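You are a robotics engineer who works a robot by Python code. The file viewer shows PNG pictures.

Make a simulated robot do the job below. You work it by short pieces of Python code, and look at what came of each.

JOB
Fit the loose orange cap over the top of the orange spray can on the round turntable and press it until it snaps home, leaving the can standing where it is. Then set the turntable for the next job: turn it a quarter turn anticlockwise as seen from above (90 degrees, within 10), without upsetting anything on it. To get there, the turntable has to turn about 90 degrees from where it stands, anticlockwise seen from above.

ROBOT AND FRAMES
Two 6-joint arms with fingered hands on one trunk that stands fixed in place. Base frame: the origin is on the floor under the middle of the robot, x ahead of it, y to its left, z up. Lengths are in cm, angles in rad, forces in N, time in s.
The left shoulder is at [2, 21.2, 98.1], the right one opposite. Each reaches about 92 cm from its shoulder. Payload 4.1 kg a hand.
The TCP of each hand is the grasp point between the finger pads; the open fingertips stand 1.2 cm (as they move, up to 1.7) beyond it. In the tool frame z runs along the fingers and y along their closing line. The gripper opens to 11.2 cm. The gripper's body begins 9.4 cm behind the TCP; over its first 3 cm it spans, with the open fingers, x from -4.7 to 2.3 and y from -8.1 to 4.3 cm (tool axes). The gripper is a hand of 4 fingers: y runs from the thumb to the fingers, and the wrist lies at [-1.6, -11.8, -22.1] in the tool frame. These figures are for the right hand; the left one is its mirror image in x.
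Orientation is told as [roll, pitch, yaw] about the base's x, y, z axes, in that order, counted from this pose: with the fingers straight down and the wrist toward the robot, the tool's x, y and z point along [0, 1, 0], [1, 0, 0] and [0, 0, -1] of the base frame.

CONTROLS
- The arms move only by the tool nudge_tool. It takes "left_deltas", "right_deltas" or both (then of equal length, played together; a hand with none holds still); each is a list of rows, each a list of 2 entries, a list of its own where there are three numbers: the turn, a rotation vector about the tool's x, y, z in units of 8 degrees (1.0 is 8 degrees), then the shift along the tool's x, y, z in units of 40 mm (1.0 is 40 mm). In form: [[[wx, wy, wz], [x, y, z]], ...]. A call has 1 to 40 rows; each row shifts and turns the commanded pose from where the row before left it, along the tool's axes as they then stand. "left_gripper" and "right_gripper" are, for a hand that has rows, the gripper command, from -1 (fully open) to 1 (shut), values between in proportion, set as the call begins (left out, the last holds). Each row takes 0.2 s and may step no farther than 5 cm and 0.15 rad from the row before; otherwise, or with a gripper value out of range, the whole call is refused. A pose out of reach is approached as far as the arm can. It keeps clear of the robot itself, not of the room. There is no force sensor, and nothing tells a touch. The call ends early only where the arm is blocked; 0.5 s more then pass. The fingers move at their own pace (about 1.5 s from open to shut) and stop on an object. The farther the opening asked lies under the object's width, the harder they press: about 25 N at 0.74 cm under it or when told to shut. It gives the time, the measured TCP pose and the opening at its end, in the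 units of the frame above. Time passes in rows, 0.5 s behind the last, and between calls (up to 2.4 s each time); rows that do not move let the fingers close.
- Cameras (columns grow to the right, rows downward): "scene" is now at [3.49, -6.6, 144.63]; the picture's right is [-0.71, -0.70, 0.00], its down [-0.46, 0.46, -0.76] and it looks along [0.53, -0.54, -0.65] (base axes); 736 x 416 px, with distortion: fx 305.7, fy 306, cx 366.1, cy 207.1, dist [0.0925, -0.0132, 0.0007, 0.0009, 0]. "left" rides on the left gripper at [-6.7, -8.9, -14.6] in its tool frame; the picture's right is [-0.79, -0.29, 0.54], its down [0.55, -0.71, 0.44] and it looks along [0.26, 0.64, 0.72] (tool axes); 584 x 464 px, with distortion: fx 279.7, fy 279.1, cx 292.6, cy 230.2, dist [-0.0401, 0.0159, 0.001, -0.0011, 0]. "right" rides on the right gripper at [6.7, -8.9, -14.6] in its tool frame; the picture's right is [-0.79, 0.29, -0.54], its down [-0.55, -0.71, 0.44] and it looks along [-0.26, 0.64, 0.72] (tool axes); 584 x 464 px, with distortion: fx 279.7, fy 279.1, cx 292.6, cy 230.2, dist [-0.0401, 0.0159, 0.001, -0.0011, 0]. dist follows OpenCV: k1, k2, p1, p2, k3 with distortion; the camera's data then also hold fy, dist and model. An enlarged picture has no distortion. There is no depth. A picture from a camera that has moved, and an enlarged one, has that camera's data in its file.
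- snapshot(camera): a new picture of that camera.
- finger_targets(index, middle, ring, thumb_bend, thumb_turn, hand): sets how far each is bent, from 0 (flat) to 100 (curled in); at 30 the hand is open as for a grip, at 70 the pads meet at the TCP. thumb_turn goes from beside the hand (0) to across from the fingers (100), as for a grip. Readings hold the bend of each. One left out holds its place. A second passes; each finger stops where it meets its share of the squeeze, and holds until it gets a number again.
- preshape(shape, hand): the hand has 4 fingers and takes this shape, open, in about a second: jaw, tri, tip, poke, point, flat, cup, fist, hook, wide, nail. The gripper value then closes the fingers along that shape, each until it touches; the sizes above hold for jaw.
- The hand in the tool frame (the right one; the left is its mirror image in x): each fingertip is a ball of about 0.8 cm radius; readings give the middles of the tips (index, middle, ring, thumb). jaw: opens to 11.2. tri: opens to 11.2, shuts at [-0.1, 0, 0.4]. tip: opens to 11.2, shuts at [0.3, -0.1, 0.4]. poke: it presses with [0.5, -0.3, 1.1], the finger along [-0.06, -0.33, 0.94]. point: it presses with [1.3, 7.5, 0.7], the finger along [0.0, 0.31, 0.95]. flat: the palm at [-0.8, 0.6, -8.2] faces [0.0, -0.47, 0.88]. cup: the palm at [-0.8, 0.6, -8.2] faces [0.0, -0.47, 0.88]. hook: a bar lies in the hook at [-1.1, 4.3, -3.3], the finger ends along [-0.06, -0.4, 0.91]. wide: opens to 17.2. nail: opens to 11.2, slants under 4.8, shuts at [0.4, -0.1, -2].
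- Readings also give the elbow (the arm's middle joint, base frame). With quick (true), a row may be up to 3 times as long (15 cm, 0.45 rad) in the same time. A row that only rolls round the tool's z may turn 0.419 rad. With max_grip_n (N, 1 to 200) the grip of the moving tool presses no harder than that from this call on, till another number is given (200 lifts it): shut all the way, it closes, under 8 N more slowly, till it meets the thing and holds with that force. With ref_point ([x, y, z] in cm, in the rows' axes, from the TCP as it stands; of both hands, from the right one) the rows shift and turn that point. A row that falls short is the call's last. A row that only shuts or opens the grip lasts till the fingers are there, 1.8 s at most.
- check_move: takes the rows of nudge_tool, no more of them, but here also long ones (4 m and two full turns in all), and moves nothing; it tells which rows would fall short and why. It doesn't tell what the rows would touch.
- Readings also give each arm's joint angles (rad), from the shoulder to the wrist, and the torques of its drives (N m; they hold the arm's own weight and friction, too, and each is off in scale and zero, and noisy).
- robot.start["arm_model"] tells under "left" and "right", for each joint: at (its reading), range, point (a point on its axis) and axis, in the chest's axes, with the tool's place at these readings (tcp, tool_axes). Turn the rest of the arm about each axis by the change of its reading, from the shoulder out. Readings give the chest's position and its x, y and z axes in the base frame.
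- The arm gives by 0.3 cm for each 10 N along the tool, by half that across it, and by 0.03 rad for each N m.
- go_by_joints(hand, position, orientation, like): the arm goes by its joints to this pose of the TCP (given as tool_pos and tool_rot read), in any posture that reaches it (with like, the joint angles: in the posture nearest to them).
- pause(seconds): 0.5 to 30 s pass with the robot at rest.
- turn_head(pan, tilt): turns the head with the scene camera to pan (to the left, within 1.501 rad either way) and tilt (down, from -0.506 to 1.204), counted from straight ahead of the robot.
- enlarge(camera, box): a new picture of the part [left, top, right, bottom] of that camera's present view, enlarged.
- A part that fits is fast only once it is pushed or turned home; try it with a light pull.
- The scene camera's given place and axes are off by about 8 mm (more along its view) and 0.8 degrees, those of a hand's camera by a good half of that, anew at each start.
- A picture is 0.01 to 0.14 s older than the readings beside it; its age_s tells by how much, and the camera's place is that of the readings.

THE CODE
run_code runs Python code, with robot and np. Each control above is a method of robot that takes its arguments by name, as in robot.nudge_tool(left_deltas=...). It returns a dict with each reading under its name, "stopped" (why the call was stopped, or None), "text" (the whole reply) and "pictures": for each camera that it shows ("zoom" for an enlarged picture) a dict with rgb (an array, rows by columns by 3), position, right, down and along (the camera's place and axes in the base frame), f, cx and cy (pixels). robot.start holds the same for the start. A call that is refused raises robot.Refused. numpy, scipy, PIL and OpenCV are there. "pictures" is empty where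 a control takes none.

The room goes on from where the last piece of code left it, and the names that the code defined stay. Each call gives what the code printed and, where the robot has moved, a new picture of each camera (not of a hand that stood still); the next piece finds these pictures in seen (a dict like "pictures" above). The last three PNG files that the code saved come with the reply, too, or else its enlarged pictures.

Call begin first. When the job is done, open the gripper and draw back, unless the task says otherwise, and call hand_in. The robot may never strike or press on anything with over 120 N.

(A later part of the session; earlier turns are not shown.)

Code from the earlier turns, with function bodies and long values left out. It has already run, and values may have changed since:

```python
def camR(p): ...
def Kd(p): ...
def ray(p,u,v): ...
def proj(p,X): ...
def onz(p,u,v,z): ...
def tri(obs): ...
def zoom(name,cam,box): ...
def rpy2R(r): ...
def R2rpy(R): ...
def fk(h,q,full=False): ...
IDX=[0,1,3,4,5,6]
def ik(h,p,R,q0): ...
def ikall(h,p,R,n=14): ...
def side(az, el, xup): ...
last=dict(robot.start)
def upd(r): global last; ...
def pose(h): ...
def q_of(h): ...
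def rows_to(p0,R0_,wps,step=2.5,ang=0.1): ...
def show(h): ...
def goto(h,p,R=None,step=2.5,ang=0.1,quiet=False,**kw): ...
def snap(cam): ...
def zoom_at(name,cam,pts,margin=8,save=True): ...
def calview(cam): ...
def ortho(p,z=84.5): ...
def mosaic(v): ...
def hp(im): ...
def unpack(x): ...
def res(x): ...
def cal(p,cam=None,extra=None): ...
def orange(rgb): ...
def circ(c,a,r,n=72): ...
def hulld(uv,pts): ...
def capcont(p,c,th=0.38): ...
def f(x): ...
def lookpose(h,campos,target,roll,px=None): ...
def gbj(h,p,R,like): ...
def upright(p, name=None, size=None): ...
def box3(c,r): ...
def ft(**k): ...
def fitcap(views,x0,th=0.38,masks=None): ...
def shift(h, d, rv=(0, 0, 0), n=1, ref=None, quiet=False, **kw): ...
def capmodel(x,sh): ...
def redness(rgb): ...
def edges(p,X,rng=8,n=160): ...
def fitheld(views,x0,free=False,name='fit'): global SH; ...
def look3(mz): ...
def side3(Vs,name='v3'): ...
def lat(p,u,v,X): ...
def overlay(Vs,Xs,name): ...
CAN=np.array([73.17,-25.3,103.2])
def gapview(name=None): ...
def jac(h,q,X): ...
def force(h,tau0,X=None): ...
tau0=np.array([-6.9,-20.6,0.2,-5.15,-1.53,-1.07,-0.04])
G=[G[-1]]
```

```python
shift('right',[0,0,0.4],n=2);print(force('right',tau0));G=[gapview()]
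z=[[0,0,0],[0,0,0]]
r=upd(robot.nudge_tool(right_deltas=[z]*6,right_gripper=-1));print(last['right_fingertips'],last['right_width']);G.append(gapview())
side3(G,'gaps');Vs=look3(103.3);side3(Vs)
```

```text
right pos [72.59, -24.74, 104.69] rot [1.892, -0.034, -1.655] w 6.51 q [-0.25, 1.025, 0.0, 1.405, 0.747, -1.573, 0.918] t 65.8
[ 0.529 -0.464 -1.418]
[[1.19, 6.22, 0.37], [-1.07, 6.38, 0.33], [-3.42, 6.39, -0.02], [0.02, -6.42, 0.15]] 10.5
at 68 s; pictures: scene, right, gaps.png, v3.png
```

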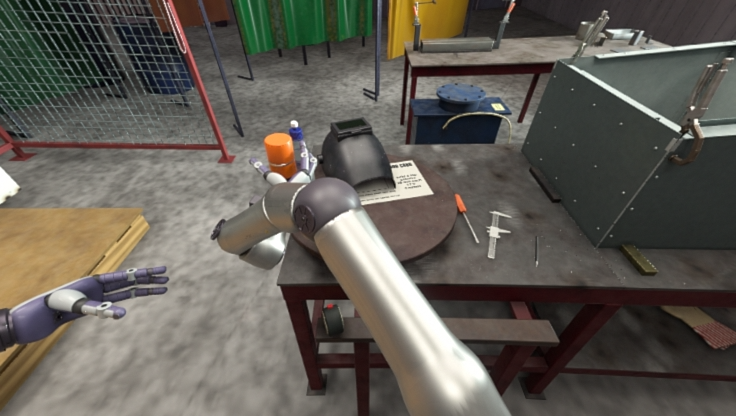

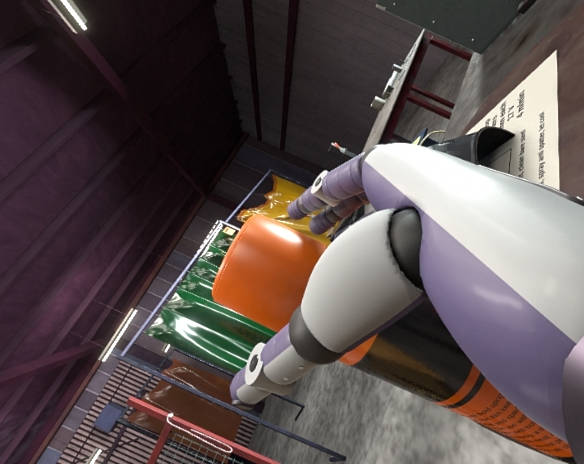

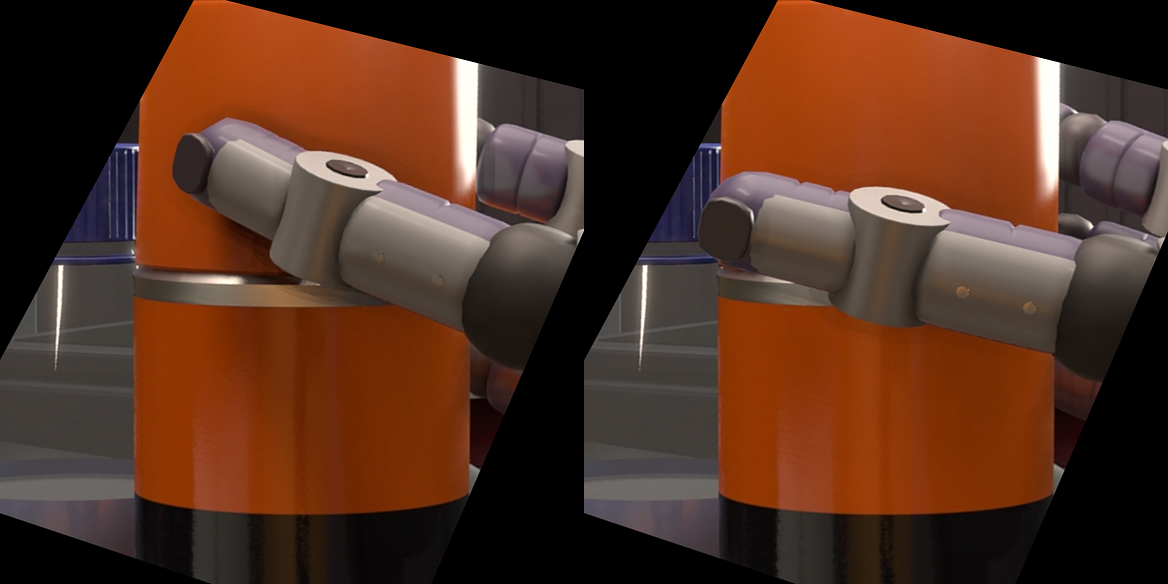

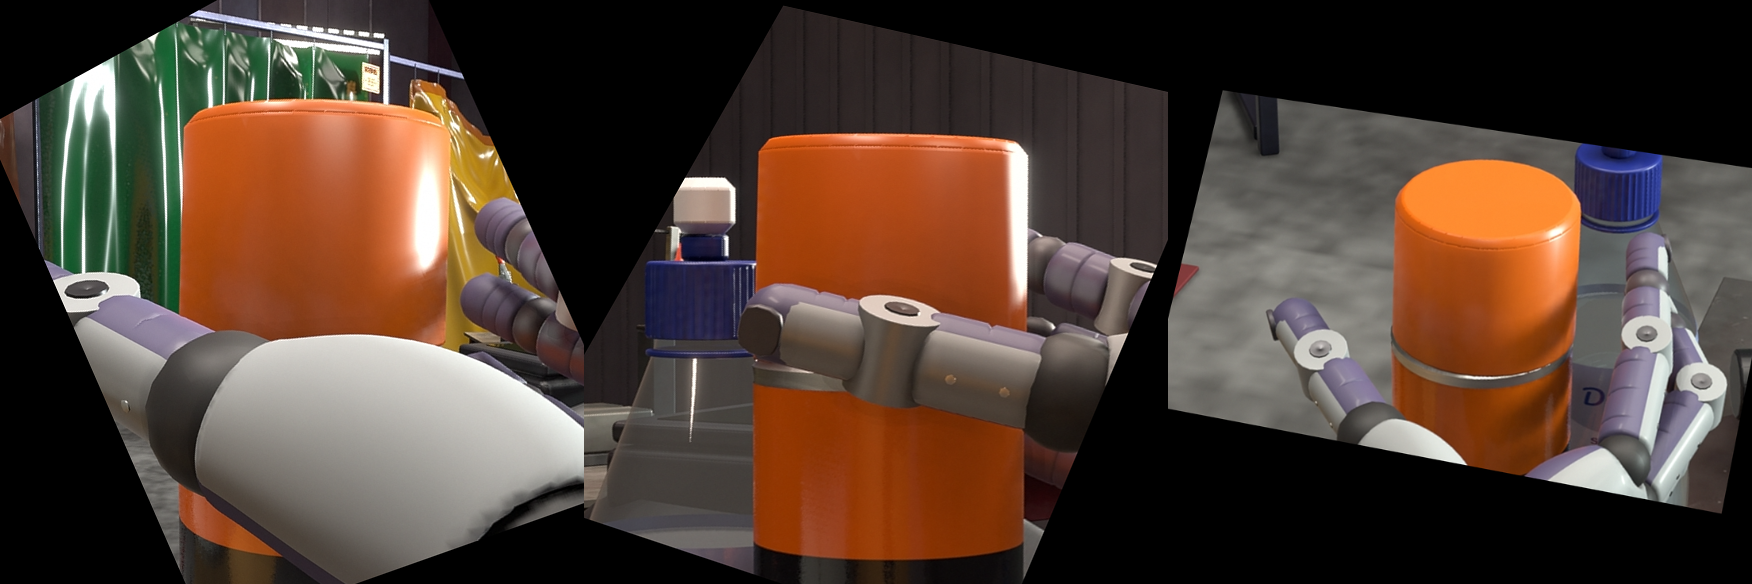

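```python
bk=-np.array([np.cos(np.radians(-5)),np.sin(np.radians(-5)),0])
shift('right',bk*14,n=10)
Vs=look3(103.3);side3(Vs)
x=fitheld(Vs,np.r_[CAN+[-0.05,-0.05,0.12],-0.02,-0.02])
for az in (-30,0,20):
  for tilt in (0,10,20,30):
    R=rpy2R([0,-np.radians(tilt),np.radians(az)])
    for q in ikall('right',np.array([73.1,-25.3,110.]),R,6): print(az,tilt,np.round(q,2),np.round(fk('right',q,True)[2][[3,5]]).tolist())
```

```text
right pos [58.57, -23.44, 104.63] rot [1.891, -0.036, -1.656] w 10.78 q [-0.354, 0.869, 0.0, 1.969, 0.881, -1.89, 1.18] t 70.3
mouth [ 72.689 -25.192 103.433] tilt deg (top toward x,y) [-0.327 -1.489] shape [3.284 4.975 3.227 5.256 2.982] offs [ 0.006 -0.054 -0.462  0.025 -0.017 -0.294] med 0.25131384379946553
-30 10 [-0.28  0.8   0.    0.88 -1.01  1.04  1.02] [[30.0, -22.0, 123.0], [59.0, -19.0, 130.0]]
-30 10 [-0.15  0.9   0.    0.33  2.36 -1.23 -2.61] [[33.0, -24.0, 119.0], [59.0, -19.0, 130.0]]
-30 20 [-0.26  0.67  0.    1.28 -1.39  0.87  1.43] [[27.0, -24.0, 126.0], [56.0, -17.0, 127.0]]
-30 20 [-0.19  0.73  0.    0.77  2.1  -0.96 -2.28] [[29.0, -25.0, 124.0], [56.0, -17.0, 127.0]]
-30 30 [-0.23  0.62  0.    1.5  -1.79  0.85  1.81] [[26.0, -26.0, 127.0], [54.0, -16.0, 123.0]]
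-30 30 [-0.23  0.66  0.    1.    1.77 -0.85 -1.94] [[27.0, -25.0, 126.0], [54.0, -16.0, 123.0]]
0 10 [-0.19  0.72  0.    0.87 -0.53  0.82  0.26] [[29.0, -25.0, 124.0], [58.0, -27.0, 130.0]]
0 20 [-0.16  0.57  0.    1.32 -0.92  0.41  0.67] [[25.0, -28.0, 127.0], [54.0, -27.0, 127.0]]
0 30 [ 0.01  0.5   0.    1.55 -2.26  0.16  1.93] [[23.0, -32.0, 127.0], [52.0, -27.0, 123.0]]
0 30 [ 0.04  0.53  0.    1.24  2.65 -0.2  -3.  ] [[24.0, -33.0, 126.0], [52.0, -27.0, 123.0]]
20 10 [-0.12  0.94  0.    0.25 -0.09  1.2  -0.37] [[34.0, -24.0, 117.0], [59.0, -32.0, 130.0]]
20 20 [-0.09  0.66  0.    0.89  0.02  0.67 -0.44] [[28.0, -28.0, 124.0], [56.0, -33.0, 127.0]]
20 30 [-0.05  0.57  0.    1.1   0.3   0.41 -0.72] [[25.0, -30.0, 126.0], [54.0, -34.0, 123.0]]
at 70 s; pictures: scene, right, v3.png, fit.png
```

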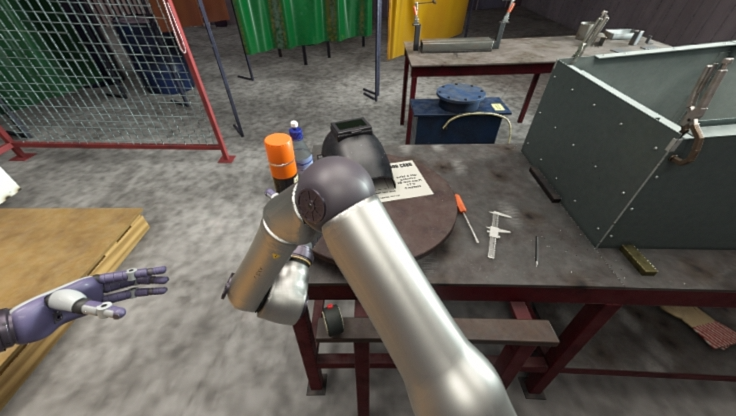

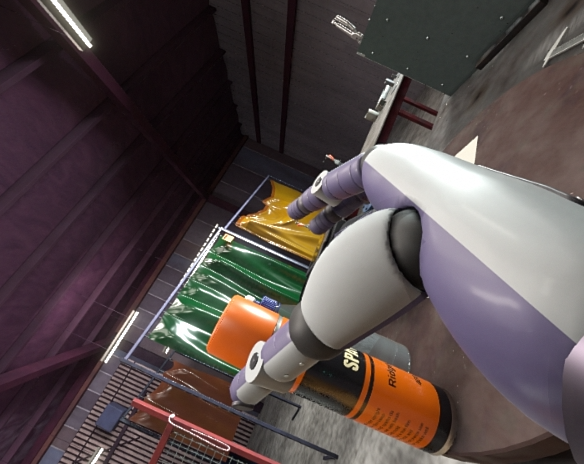

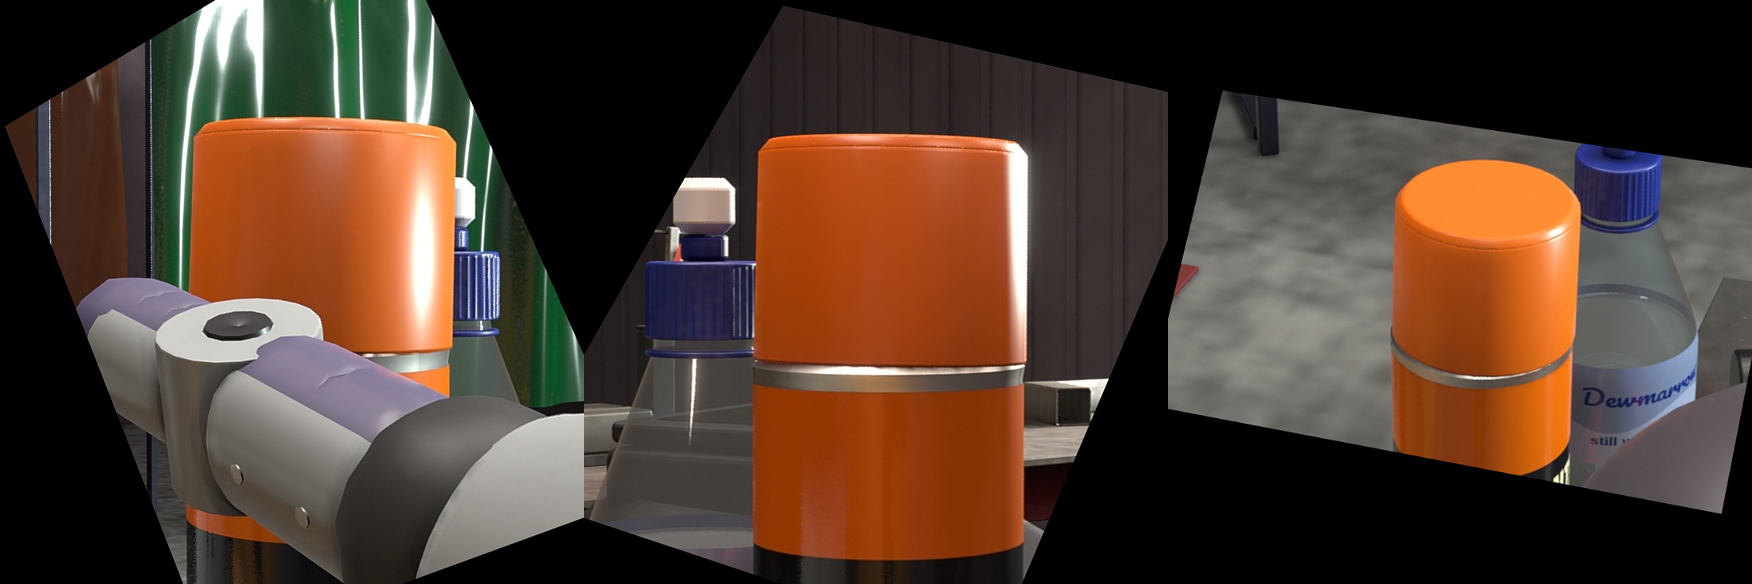

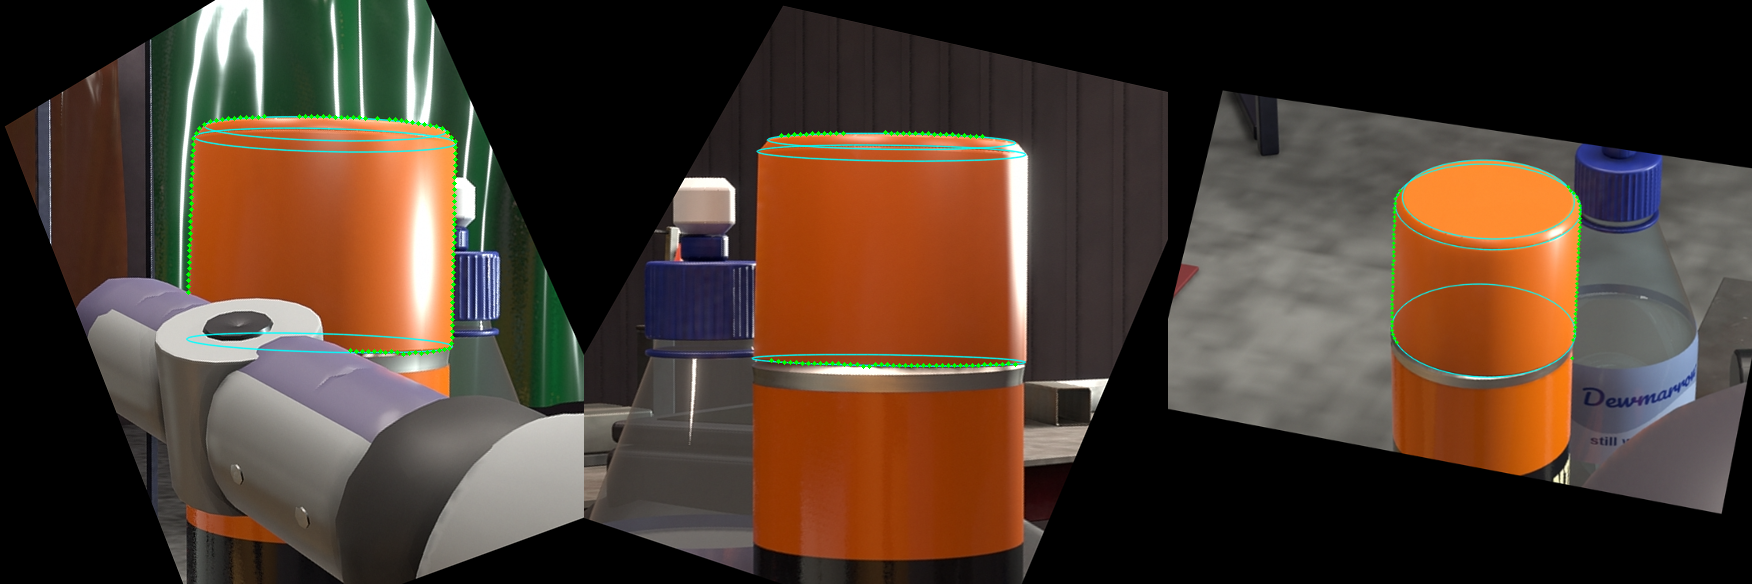

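```python
goto('right',[52,-30,111],side(-15,8,True))
Rp=rpy2R([0,-np.radians(11),np.radians(-8)])
pp=np.array([52,-30,116.]);qb,e=ik('right',pp,Rp,[-0.2,0.1,0,1.8,-0.6,0.8,0.5]);print(qb,e)
qa=q_of('right')
for s in np.linspace(0,1,9):
    T,A_,J=fk('right',qa*(1-s)+qb*s,True);print(np.round(T),np.round(A_[:,2],1),np.round(J[5]))
```

```text
right pos [52.19, -29.88, 110.95] rot [1.706, 0.002, -1.836] w 10.78 q [-0.401, 0.529, 0.0, 2.103, 1.121, -1.758, 0.935] t 71.7
  err [ 0.19  0.12 -0.05] [ 0.177  0.215 -0.195]
[-0.263  0.034  0.     1.801 -0.892  0.709  0.767] 1.7385139139615158e-13
[ 52. -30. 111.] [ 1.  -0.3  0.1] [ 34. -13. 106.]
[ 59. -25. 113.] [1.  0.1 0.1] [ 36. -15. 109.]
[ 62. -20. 116.] [0.9 0.4 0.1] [ 38. -17. 112.]
[ 63. -14. 118.] [ 0.8  0.6 -0. ] [ 39. -20. 115.]
[ 62. -11. 118.] [ 0.6  0.8 -0.2] [ 40. -22. 119.]
[ 60. -10. 117.] [ 0.4  0.8 -0.5] [ 40. -24. 123.]
[ 58. -13. 115.] [ 0.3  0.6 -0.7] [ 39. -26. 127.]
[ 55. -20. 115.] [ 0.3  0.3 -0.9] [ 38. -28. 131.]
[ 52. -30. 116.] [ 0.2 -0.  -1. ] [ 36. -29. 135.]
at 72 s; pictures: scene, right
```

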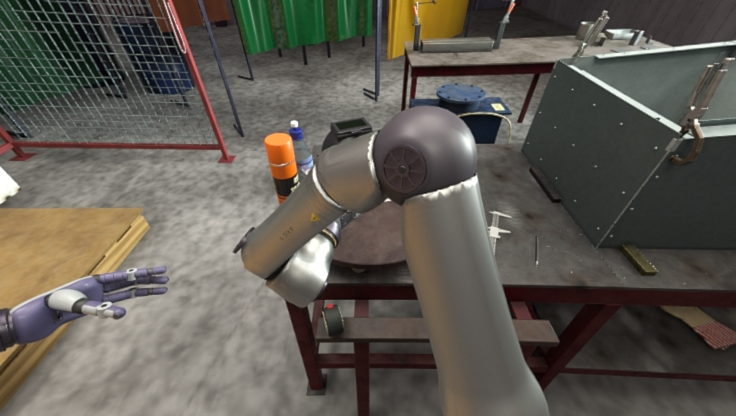

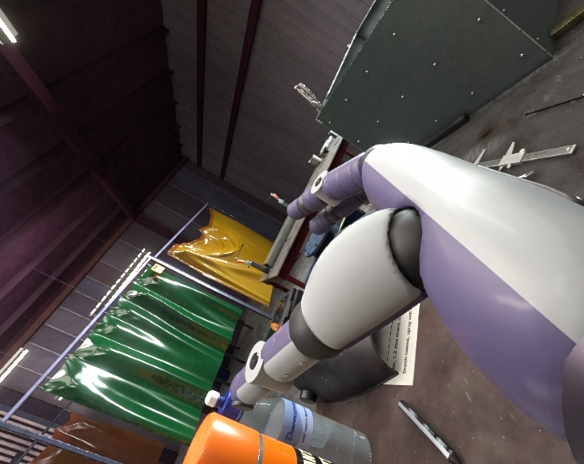

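```python
goto('right',[48,-35,119],side(-20,0,True),right_gripper=1,max_grip_n=25)
pp=np.array([50,-32,122.]);qb,e=ik('right',pp,Rp,qb);print(qb,e)
qa=q_of('right')
for s in np.linspace(0,1,5):
    T,A_,J=fk('right',qa*(1-s)+qb*s,True);print(np.round(T),np.round(A_[:,2],1),np.round(J[5]))
gbj('right',pp,Rp,qb);print(last['right_fingertips'],last['right_width'])
```

```text
right pos [47.77, -35.13, 118.97] rot [1.572, -0.002, -1.916] w 8.52 q [-0.433, 0.187, 0.0, 2.066, 1.234, -1.623, 0.501] t 73.2
  err [-0.23 -0.13 -0.03] [-0.131 -0.026  0.221]
[-0.305  0.007  0.     1.592 -0.747  0.901  0.568] 2.8520492313824457e-12
[ 48. -35. 119.] [ 0.9 -0.3  0. ] [ 31. -16. 117.]
[ 58. -24. 127.] [0.9 0.3 0.1] [ 34. -21. 122.]
[ 59. -14. 130.] [ 0.6  0.7 -0.2] [ 36. -25. 128.]
[ 56. -16. 124.] [ 0.4  0.6 -0.7] [ 36. -29. 134.]
[ 50. -32. 122.] [ 0.2 -0.  -1. ] [ 34. -31. 141.]
right pos [50.0, -32.17, 122.01] rot [0.001, -0.196, -0.136] w 0.37 q [-0.302, 0.005, 0.0, 1.592, -0.742, 0.897, 0.56] t 77.3
[[0.54, 0.37, 0.45], [-1.09, 0.49, 0.35], [-2.91, 0.54, 0.0], [0.04, -1.95, 0.38]] 0.37
at 77 s; pictures: scene, right
```

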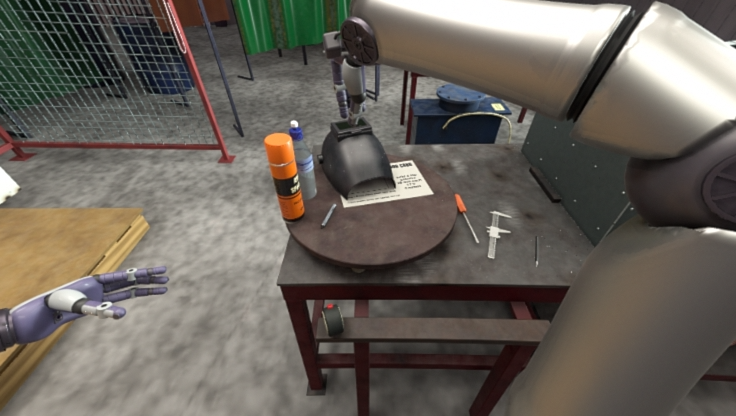

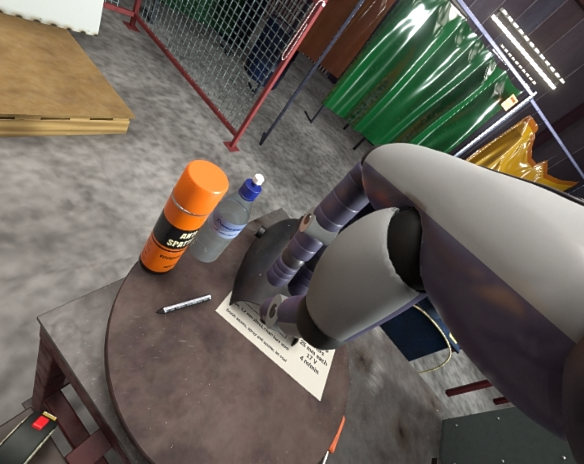

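```python
upd(robot.pause(seconds=1));print(last['right_fingertips'],last['right_width'],last['right_bend'])
for tilt in (4,6,8):
    R=rpy2R([0,-np.radians(tilt),np.radians(-8)]);print(tilt,ik('right',np.array([73.6,-25.3,112]),R,[-0.19,0.7,0,0.9,-0.6,0.8,0.3]))
Rp=rpy2R([0,-np.radians(8),np.radians(-8)])
tips=np.array(last['right_fingertips']);c=0.5*tips[3]+0.25*(tips[0]+tips[1])
TOP=np.array([73.1,-25.35,108.6])
low=((tips@Rp.T)[:,2]).min()-0.8
PP=np.r_[TOP[:2]-(Rp@c)[:2],TOP[2]-low];print(c,tips@Rp.T,PP)
goto('right',PP+[-5,0,6],Rp)
goto('right',PP+[0,0,2],Rp,step=1.2)
Vs=look3(106.3);side3(Vs)
```

```text
[[0.66, 0.42, 0.46], [-1.15, 0.12, 0.29], [-2.91, 0.54, 0.0], [-0.1, -0.47, 0.21]] 0.0 [70.0, 72.0, 71.0, 71.0, 100.0]
4 (array([-0.238,  0.94 ,  0.   ,  0.346, -0.552,  1.202,  0.267]), np.float64(1.1874201263880126))
6 (array([-0.238,  0.94 ,  0.   ,  0.348, -0.558,  1.181,  0.269]), np.float64(0.5129455542828618))
8 (array([-0.236,  0.87 ,  0.   ,  0.516, -0.59 ,  1.074,  0.329]), np.float64(4.341992586552606e-12))
[-0.172 -0.1    0.292] [[ 0.567  0.587 -0.397]
 [-0.002 -1.161 -0.27 ]
 [ 0.125 -2.956  0.075]
 [-0.446 -0.038 -0.273]] [ 73.182 -25.187 109.797]
right pos [68.05, -25.21, 115.74] rot [-0.006, -0.131, -0.142] w 0.0 q [-0.283, 0.609, 0.0, 0.927, -0.672, 0.99, 0.476] t 80.5
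  err [-0.132 -0.023 -0.057] [-0.268  0.537 -0.182]
right pos [73.34, -25.15, 111.71] rot [-0.001, -0.145, -0.142] w 0.0 q [-0.236, 0.815, 0.0, 0.654, -0.621, 1.002, 0.387] t 82.1
  err [ 0.158  0.037 -0.087] [-0.099 -0.297 -0.144]
at 82 s; pictures: scene, right, v3.png
```

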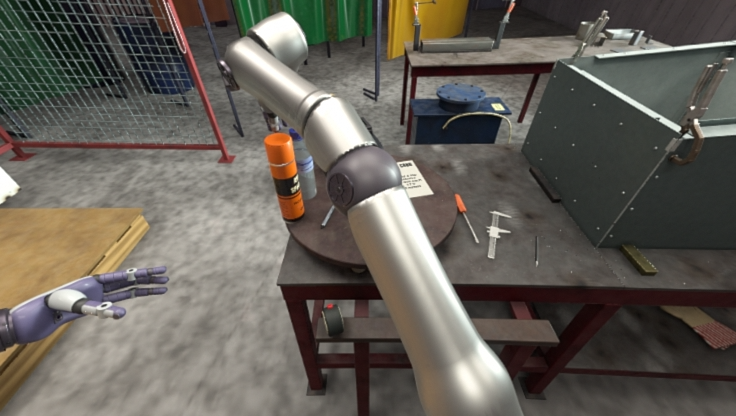

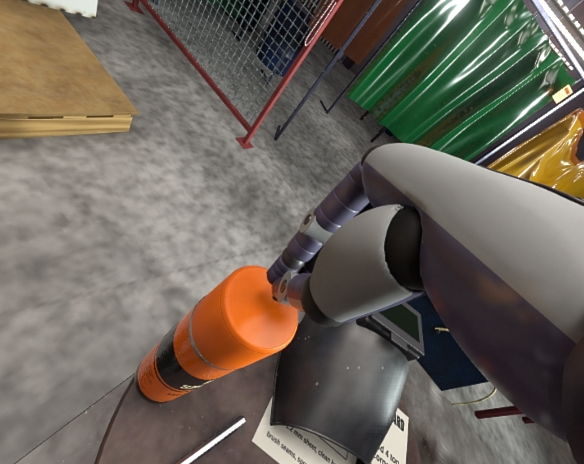

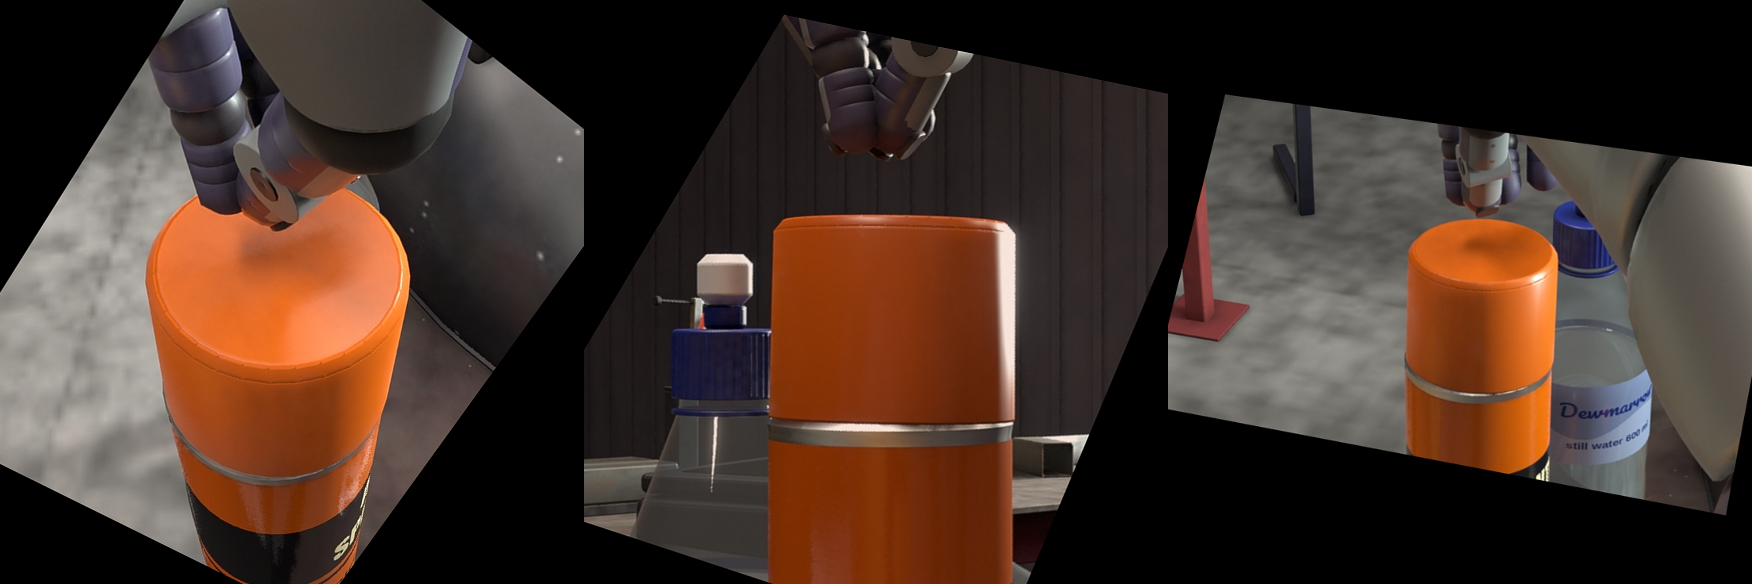

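```python
shift('right',[-0.25,0.05,-1.0],n=3)
tau0=np.array(last['right_joint torques']);
def capview():
    B=np.vstack([circ(CAN+[0,0,7],[0,0,1],3.6,12),circ(CAN-[0,0,1.5],[0,0,1],3.6,12)])
    return upright(cal(zoom_at('g','left',B,margin=1,save=False)))
G=[]
for dz in (0.6,0.4,0.4):
    shift('right',[0,0,-dz],n=2);print(last['right_fingertips'],force('right',tau0));G.append(capview())
side3(G,'gaps')
```

```text
right pos [72.96, -25.08, 110.66] rot [-0.003, -0.145, -0.142] w 0.0 q [-0.23, 0.766, 0.0, 0.794, -0.658, 0.925, 0.45] t 83.2
right pos [73.09, -25.08, 110.29] rot [-0.001, -0.145, -0.142] w 0.0 q [-0.227, 0.757, 0.0, 0.833, -0.668, 0.899, 0.469] t 83.8
[[0.66, 0.42, 0.46], [-1.15, 0.12, 0.29], [-2.91, 0.54, 0.0], [-0.1, -0.47, 0.21]] [ 0.224 -0.025 -0.27 ]
right pos [73.02, -25.04, 110.03] rot [0.0, -0.149, -0.145] w 0.0 q [-0.225, 0.749, 0.0, 0.86, -0.679, 0.881, 0.483] t 84.5
[[0.66, 0.42, 0.46], [-1.07, 0.32, 0.4], [-2.91, 0.54, 0.0], [-0.13, -0.25, 0.22]] [ 0.078 -0.274 -4.478]
right pos [73.04, -25.06, 109.99] rot [0.002, -0.153, -0.143] w 0.0 q [-0.223, 0.744, 0.0, 0.871, -0.682, 0.871, 0.489] t 85.3
[[0.66, 0.42, 0.46], [-1.07, 0.32, 0.4], [-2.91, 0.54, 0.0], [-0.13, -0.25, 0.22]] [-0.262 -0.125 -9.011]
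at 85 s; pictures: scene, right, gaps.png
```

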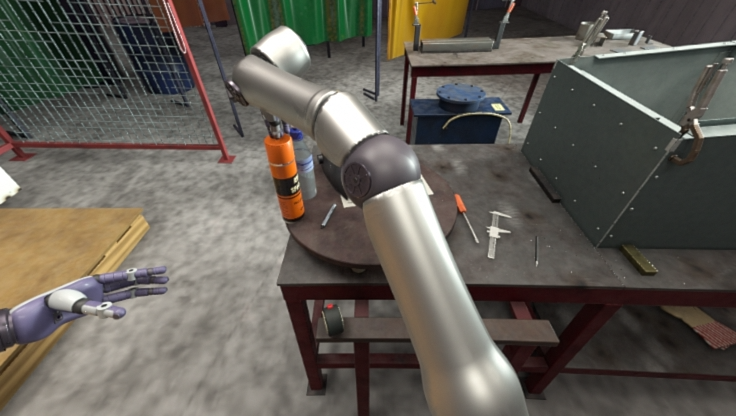

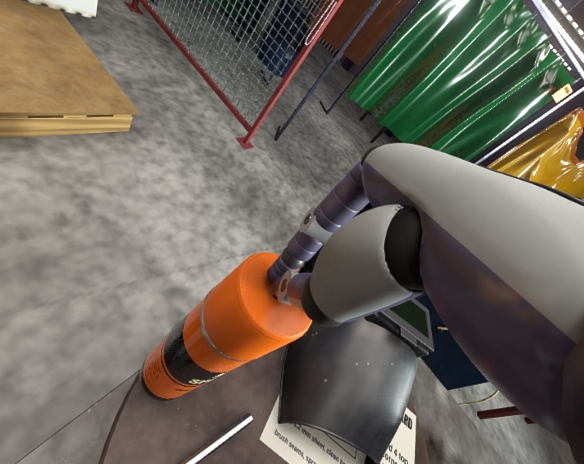

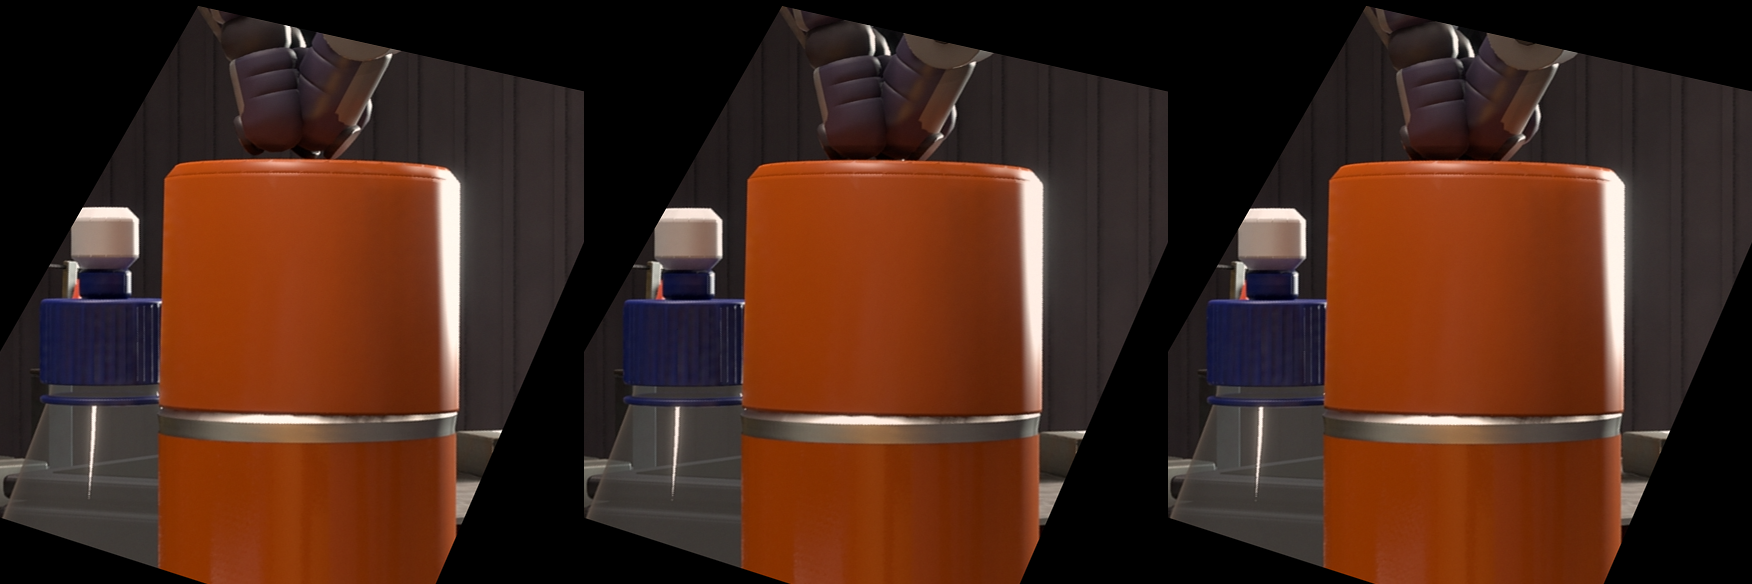

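```python
G=[]
for dz in (0.45,0.45,0.45):
    shift('right',[0,0,-dz],n=2);F=force('right',tau0);print(last['right_fingertips'],F);G.append(capview())
    if np.hypot(*F[:2])>4: break
side3(G,'gaps')
```

```text
right pos [73.02, -25.07, 109.98] rot [0.002, -0.155, -0.144] w 0.0 q [-0.223, 0.735, 0.0, 0.895, -0.693, 0.857, 0.504] t 86.1
[[0.62, 0.49, 0.51], [-1.07, 0.32, 0.4], [-2.91, 0.54, 0.0], [-0.13, -0.28, 0.08]] [  0.357  -0.295 -15.023]
right pos [73.0, -25.07, 109.96] rot [0.005, -0.162, -0.143] w 0.0 q [-0.222, 0.728, 0.0, 0.913, -0.698, 0.843, 0.513] t 86.7
[[0.62, 0.49, 0.51], [-1.07, 0.32, 0.4], [-2.91, 0.54, 0.0], [-0.13, -0.28, 0.08]] [  1.474  -0.587 -20.449]
right pos [72.89, -25.09, 109.89] rot [0.008, -0.167, -0.143] w 0.0 q [-0.222, 0.717, 0.0, 0.941, -0.71, 0.822, 0.529] t 87.4
[[0.62, 0.49, 0.51], [-1.11, 0.28, 0.45], [-2.91, 0.54, 0.0], [-0.13, -0.28, 0.08]] [ -0.048  -0.762 -27.973]
at 87 s; pictures: scene, gaps.png
```

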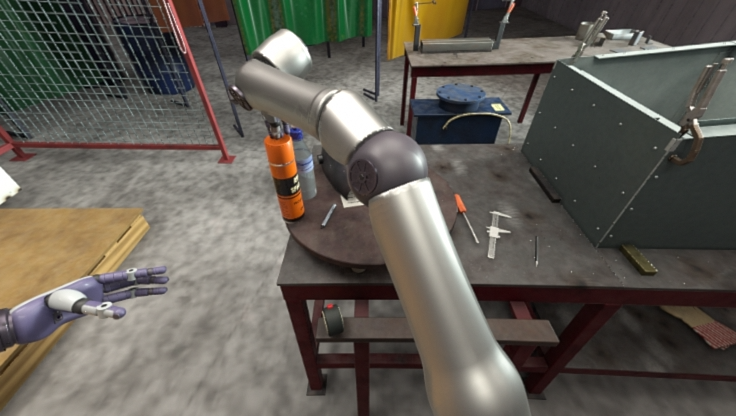

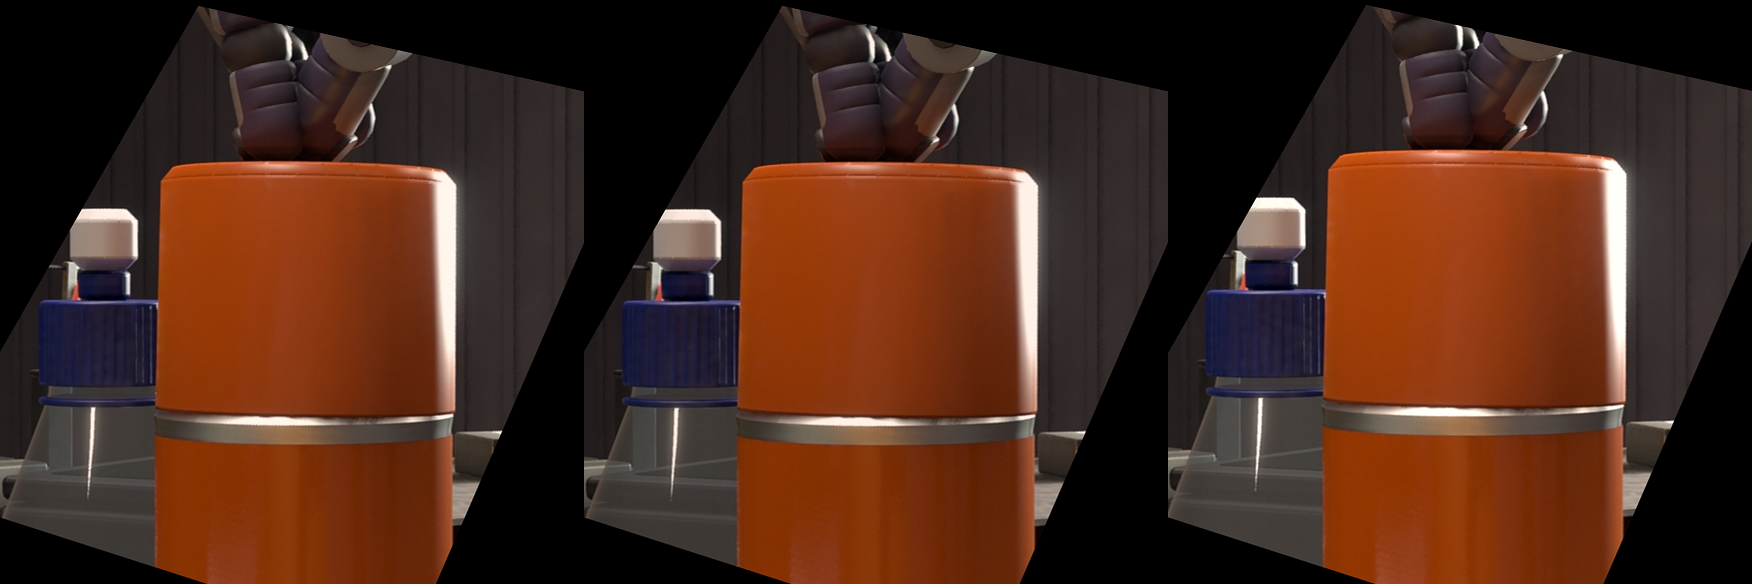

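```python
G=[]
for dz in (0.45,0.45,0.45):
    shift('right',[0,0,-dz],n=2);F=force('right',tau0);print(last['right_fingertips'],F);G.append(capview())
    if np.hypot(*F[:2])>5: break
side3(G,'gaps')
```

```text
right pos [72.87, -25.1, 109.88] rot [0.007, -0.172, -0.142] w 0.0 q [-0.22, 0.709, 0.0, 0.962, -0.721, 0.806, 0.543] t 87.9
[[0.62, 0.49, 0.51], [-1.11, 0.28, 0.45], [-2.91, 0.54, 0.0], [-0.1, -0.08, 0.09]] [ -0.329  -1.023 -33.682]
right pos [72.88, -25.12, 109.87] rot [0.013, -0.173, -0.146] w 0.0 q [-0.216, 0.707, 0.0, 0.965, -0.716, 0.799, 0.543] t 88.5
[[0.62, 0.49, 0.51], [-1.11, 0.28, 0.45], [-2.91, 0.54, 0.0], [-0.1, -0.08, 0.09]] [  0.982  -1.995 -39.489]
right pos [72.85, -25.1, 109.86] rot [0.014, -0.184, -0.143] w 0.0 q [-0.216, 0.698, 0.0, 0.99, -0.73, 0.78, 0.56] t 89.2
[[0.61, 0.68, 0.46], [-1.11, 0.28, 0.45], [-2.91, 0.54, 0.0], [-0.1, -0.08, 0.09]] [ -0.914  -0.328 -46.345]
at 89 s; pictures: scene, gaps.png
```

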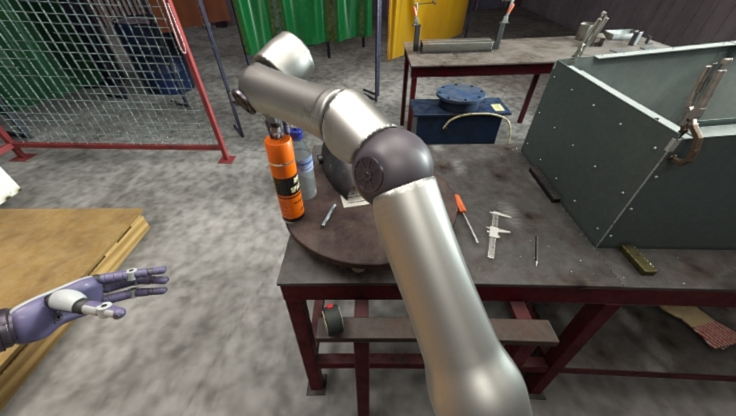

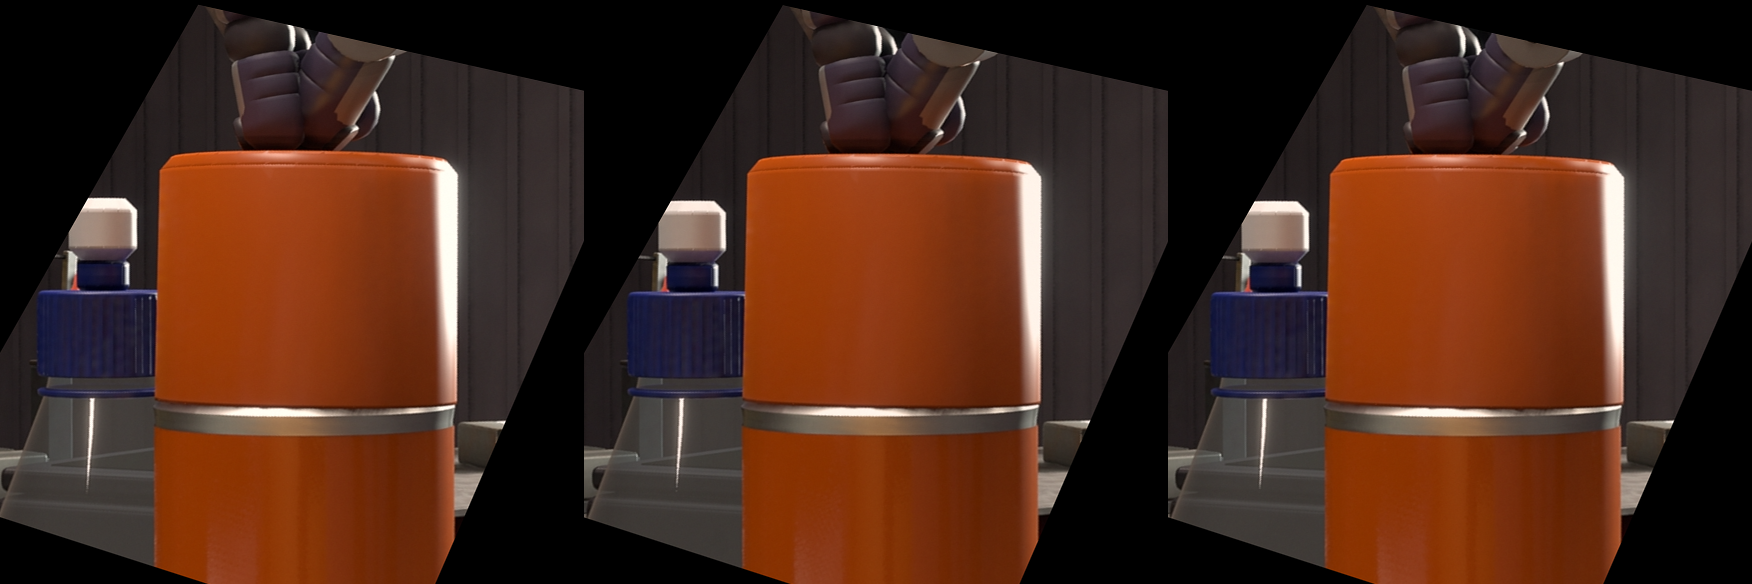

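```python
print(tau0,last['right_joint torques'])
print(fk('right',q_of('right'))[0],last['right_tool_pos'],R2rpy(fk('right',q_of('right'))[1]))
print(fk('right',[-0.227,0.757,0.0,0.833,-0.668,0.899,0.469])[0])
print(jac('right',q_of('right'),fk('right',q_of('right'))[0]))
def seam(cam):
    B=np.vstack([circ(CAN+[0,0,1],[0,0,1],3.5,12),circ(CAN-[0,0,1],[0,0,1],3.5,12)])
    return upright(cal(zoom_at('g',cam,B,margin=1,save=False)))
side3([seam(c) for c in ('right','left','scene')],'seam')
```

```text
[ -6.11 -19.7    0.11  -6.41  -1.4   -1.17   0.1 ] [5.16, 12.03, 0.28, 10.7, 3.28, 5.7, -0.57]
[ 72.972 -25.108 109.765] [72.85, -25.1, 109.86] [ 0.015 -0.181 -0.144]
[ 73.077 -25.055 110.204]
[[ 0.004  0.12   0.    -0.135 -0.044 -0.177  0.016]
 [-0.667  0.263  0.     0.118  0.161 -0.106  0.037]
 [-0.243 -0.643  0.    -0.411 -0.098 -0.14   0.013]]
at 89 s; pictures: seam.png
```

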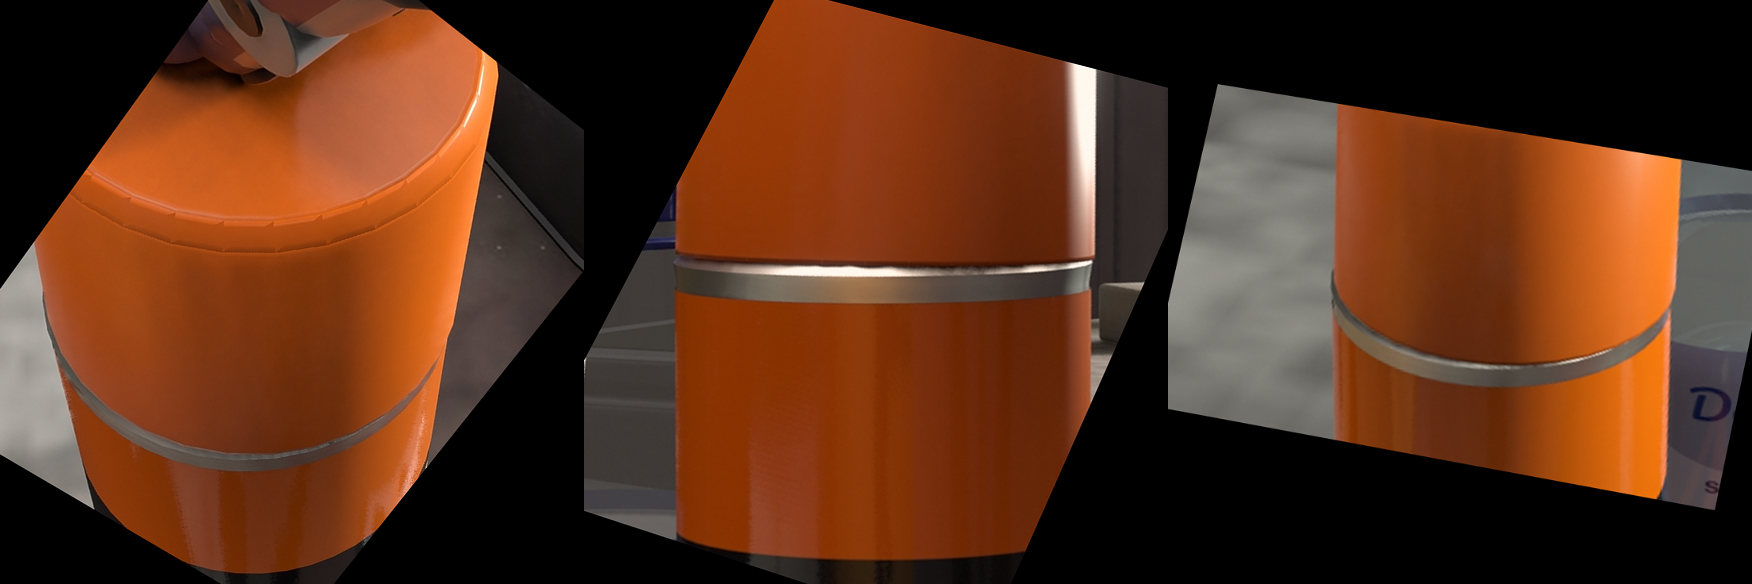

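```python
shift('right',[0,0,-0.0],n=2,quiet=True)
shift('right',[0,0,3.3],n=12);print(force('right',tau0))
G=[capview()]
shift('right',[-0.3,0,1.8],n=4);print(force('right',tau0))
G.append(capview());side3(G,'gaps')
side3([seam(c) for c in ('right','left','scene')],'seam')
```

```text
right pos [73.17, -25.2, 110.12] rot [0.004, -0.142, -0.145] w 0.0 q [-0.223, 0.764, 0.0, 0.819, -0.658, 0.904, 0.459] t 92.3
[-1.022  0.318  0.141]
right pos [72.75, -25.11, 111.93] rot [0.006, -0.142, -0.145] w 0.0 q [-0.237, 0.777, 0.0, 0.731, -0.635, 0.972, 0.419] t 93.6
[-0.932  0.665 -0.31 ]
at 94 s; pictures: scene, right, gaps.png, seam.png
```

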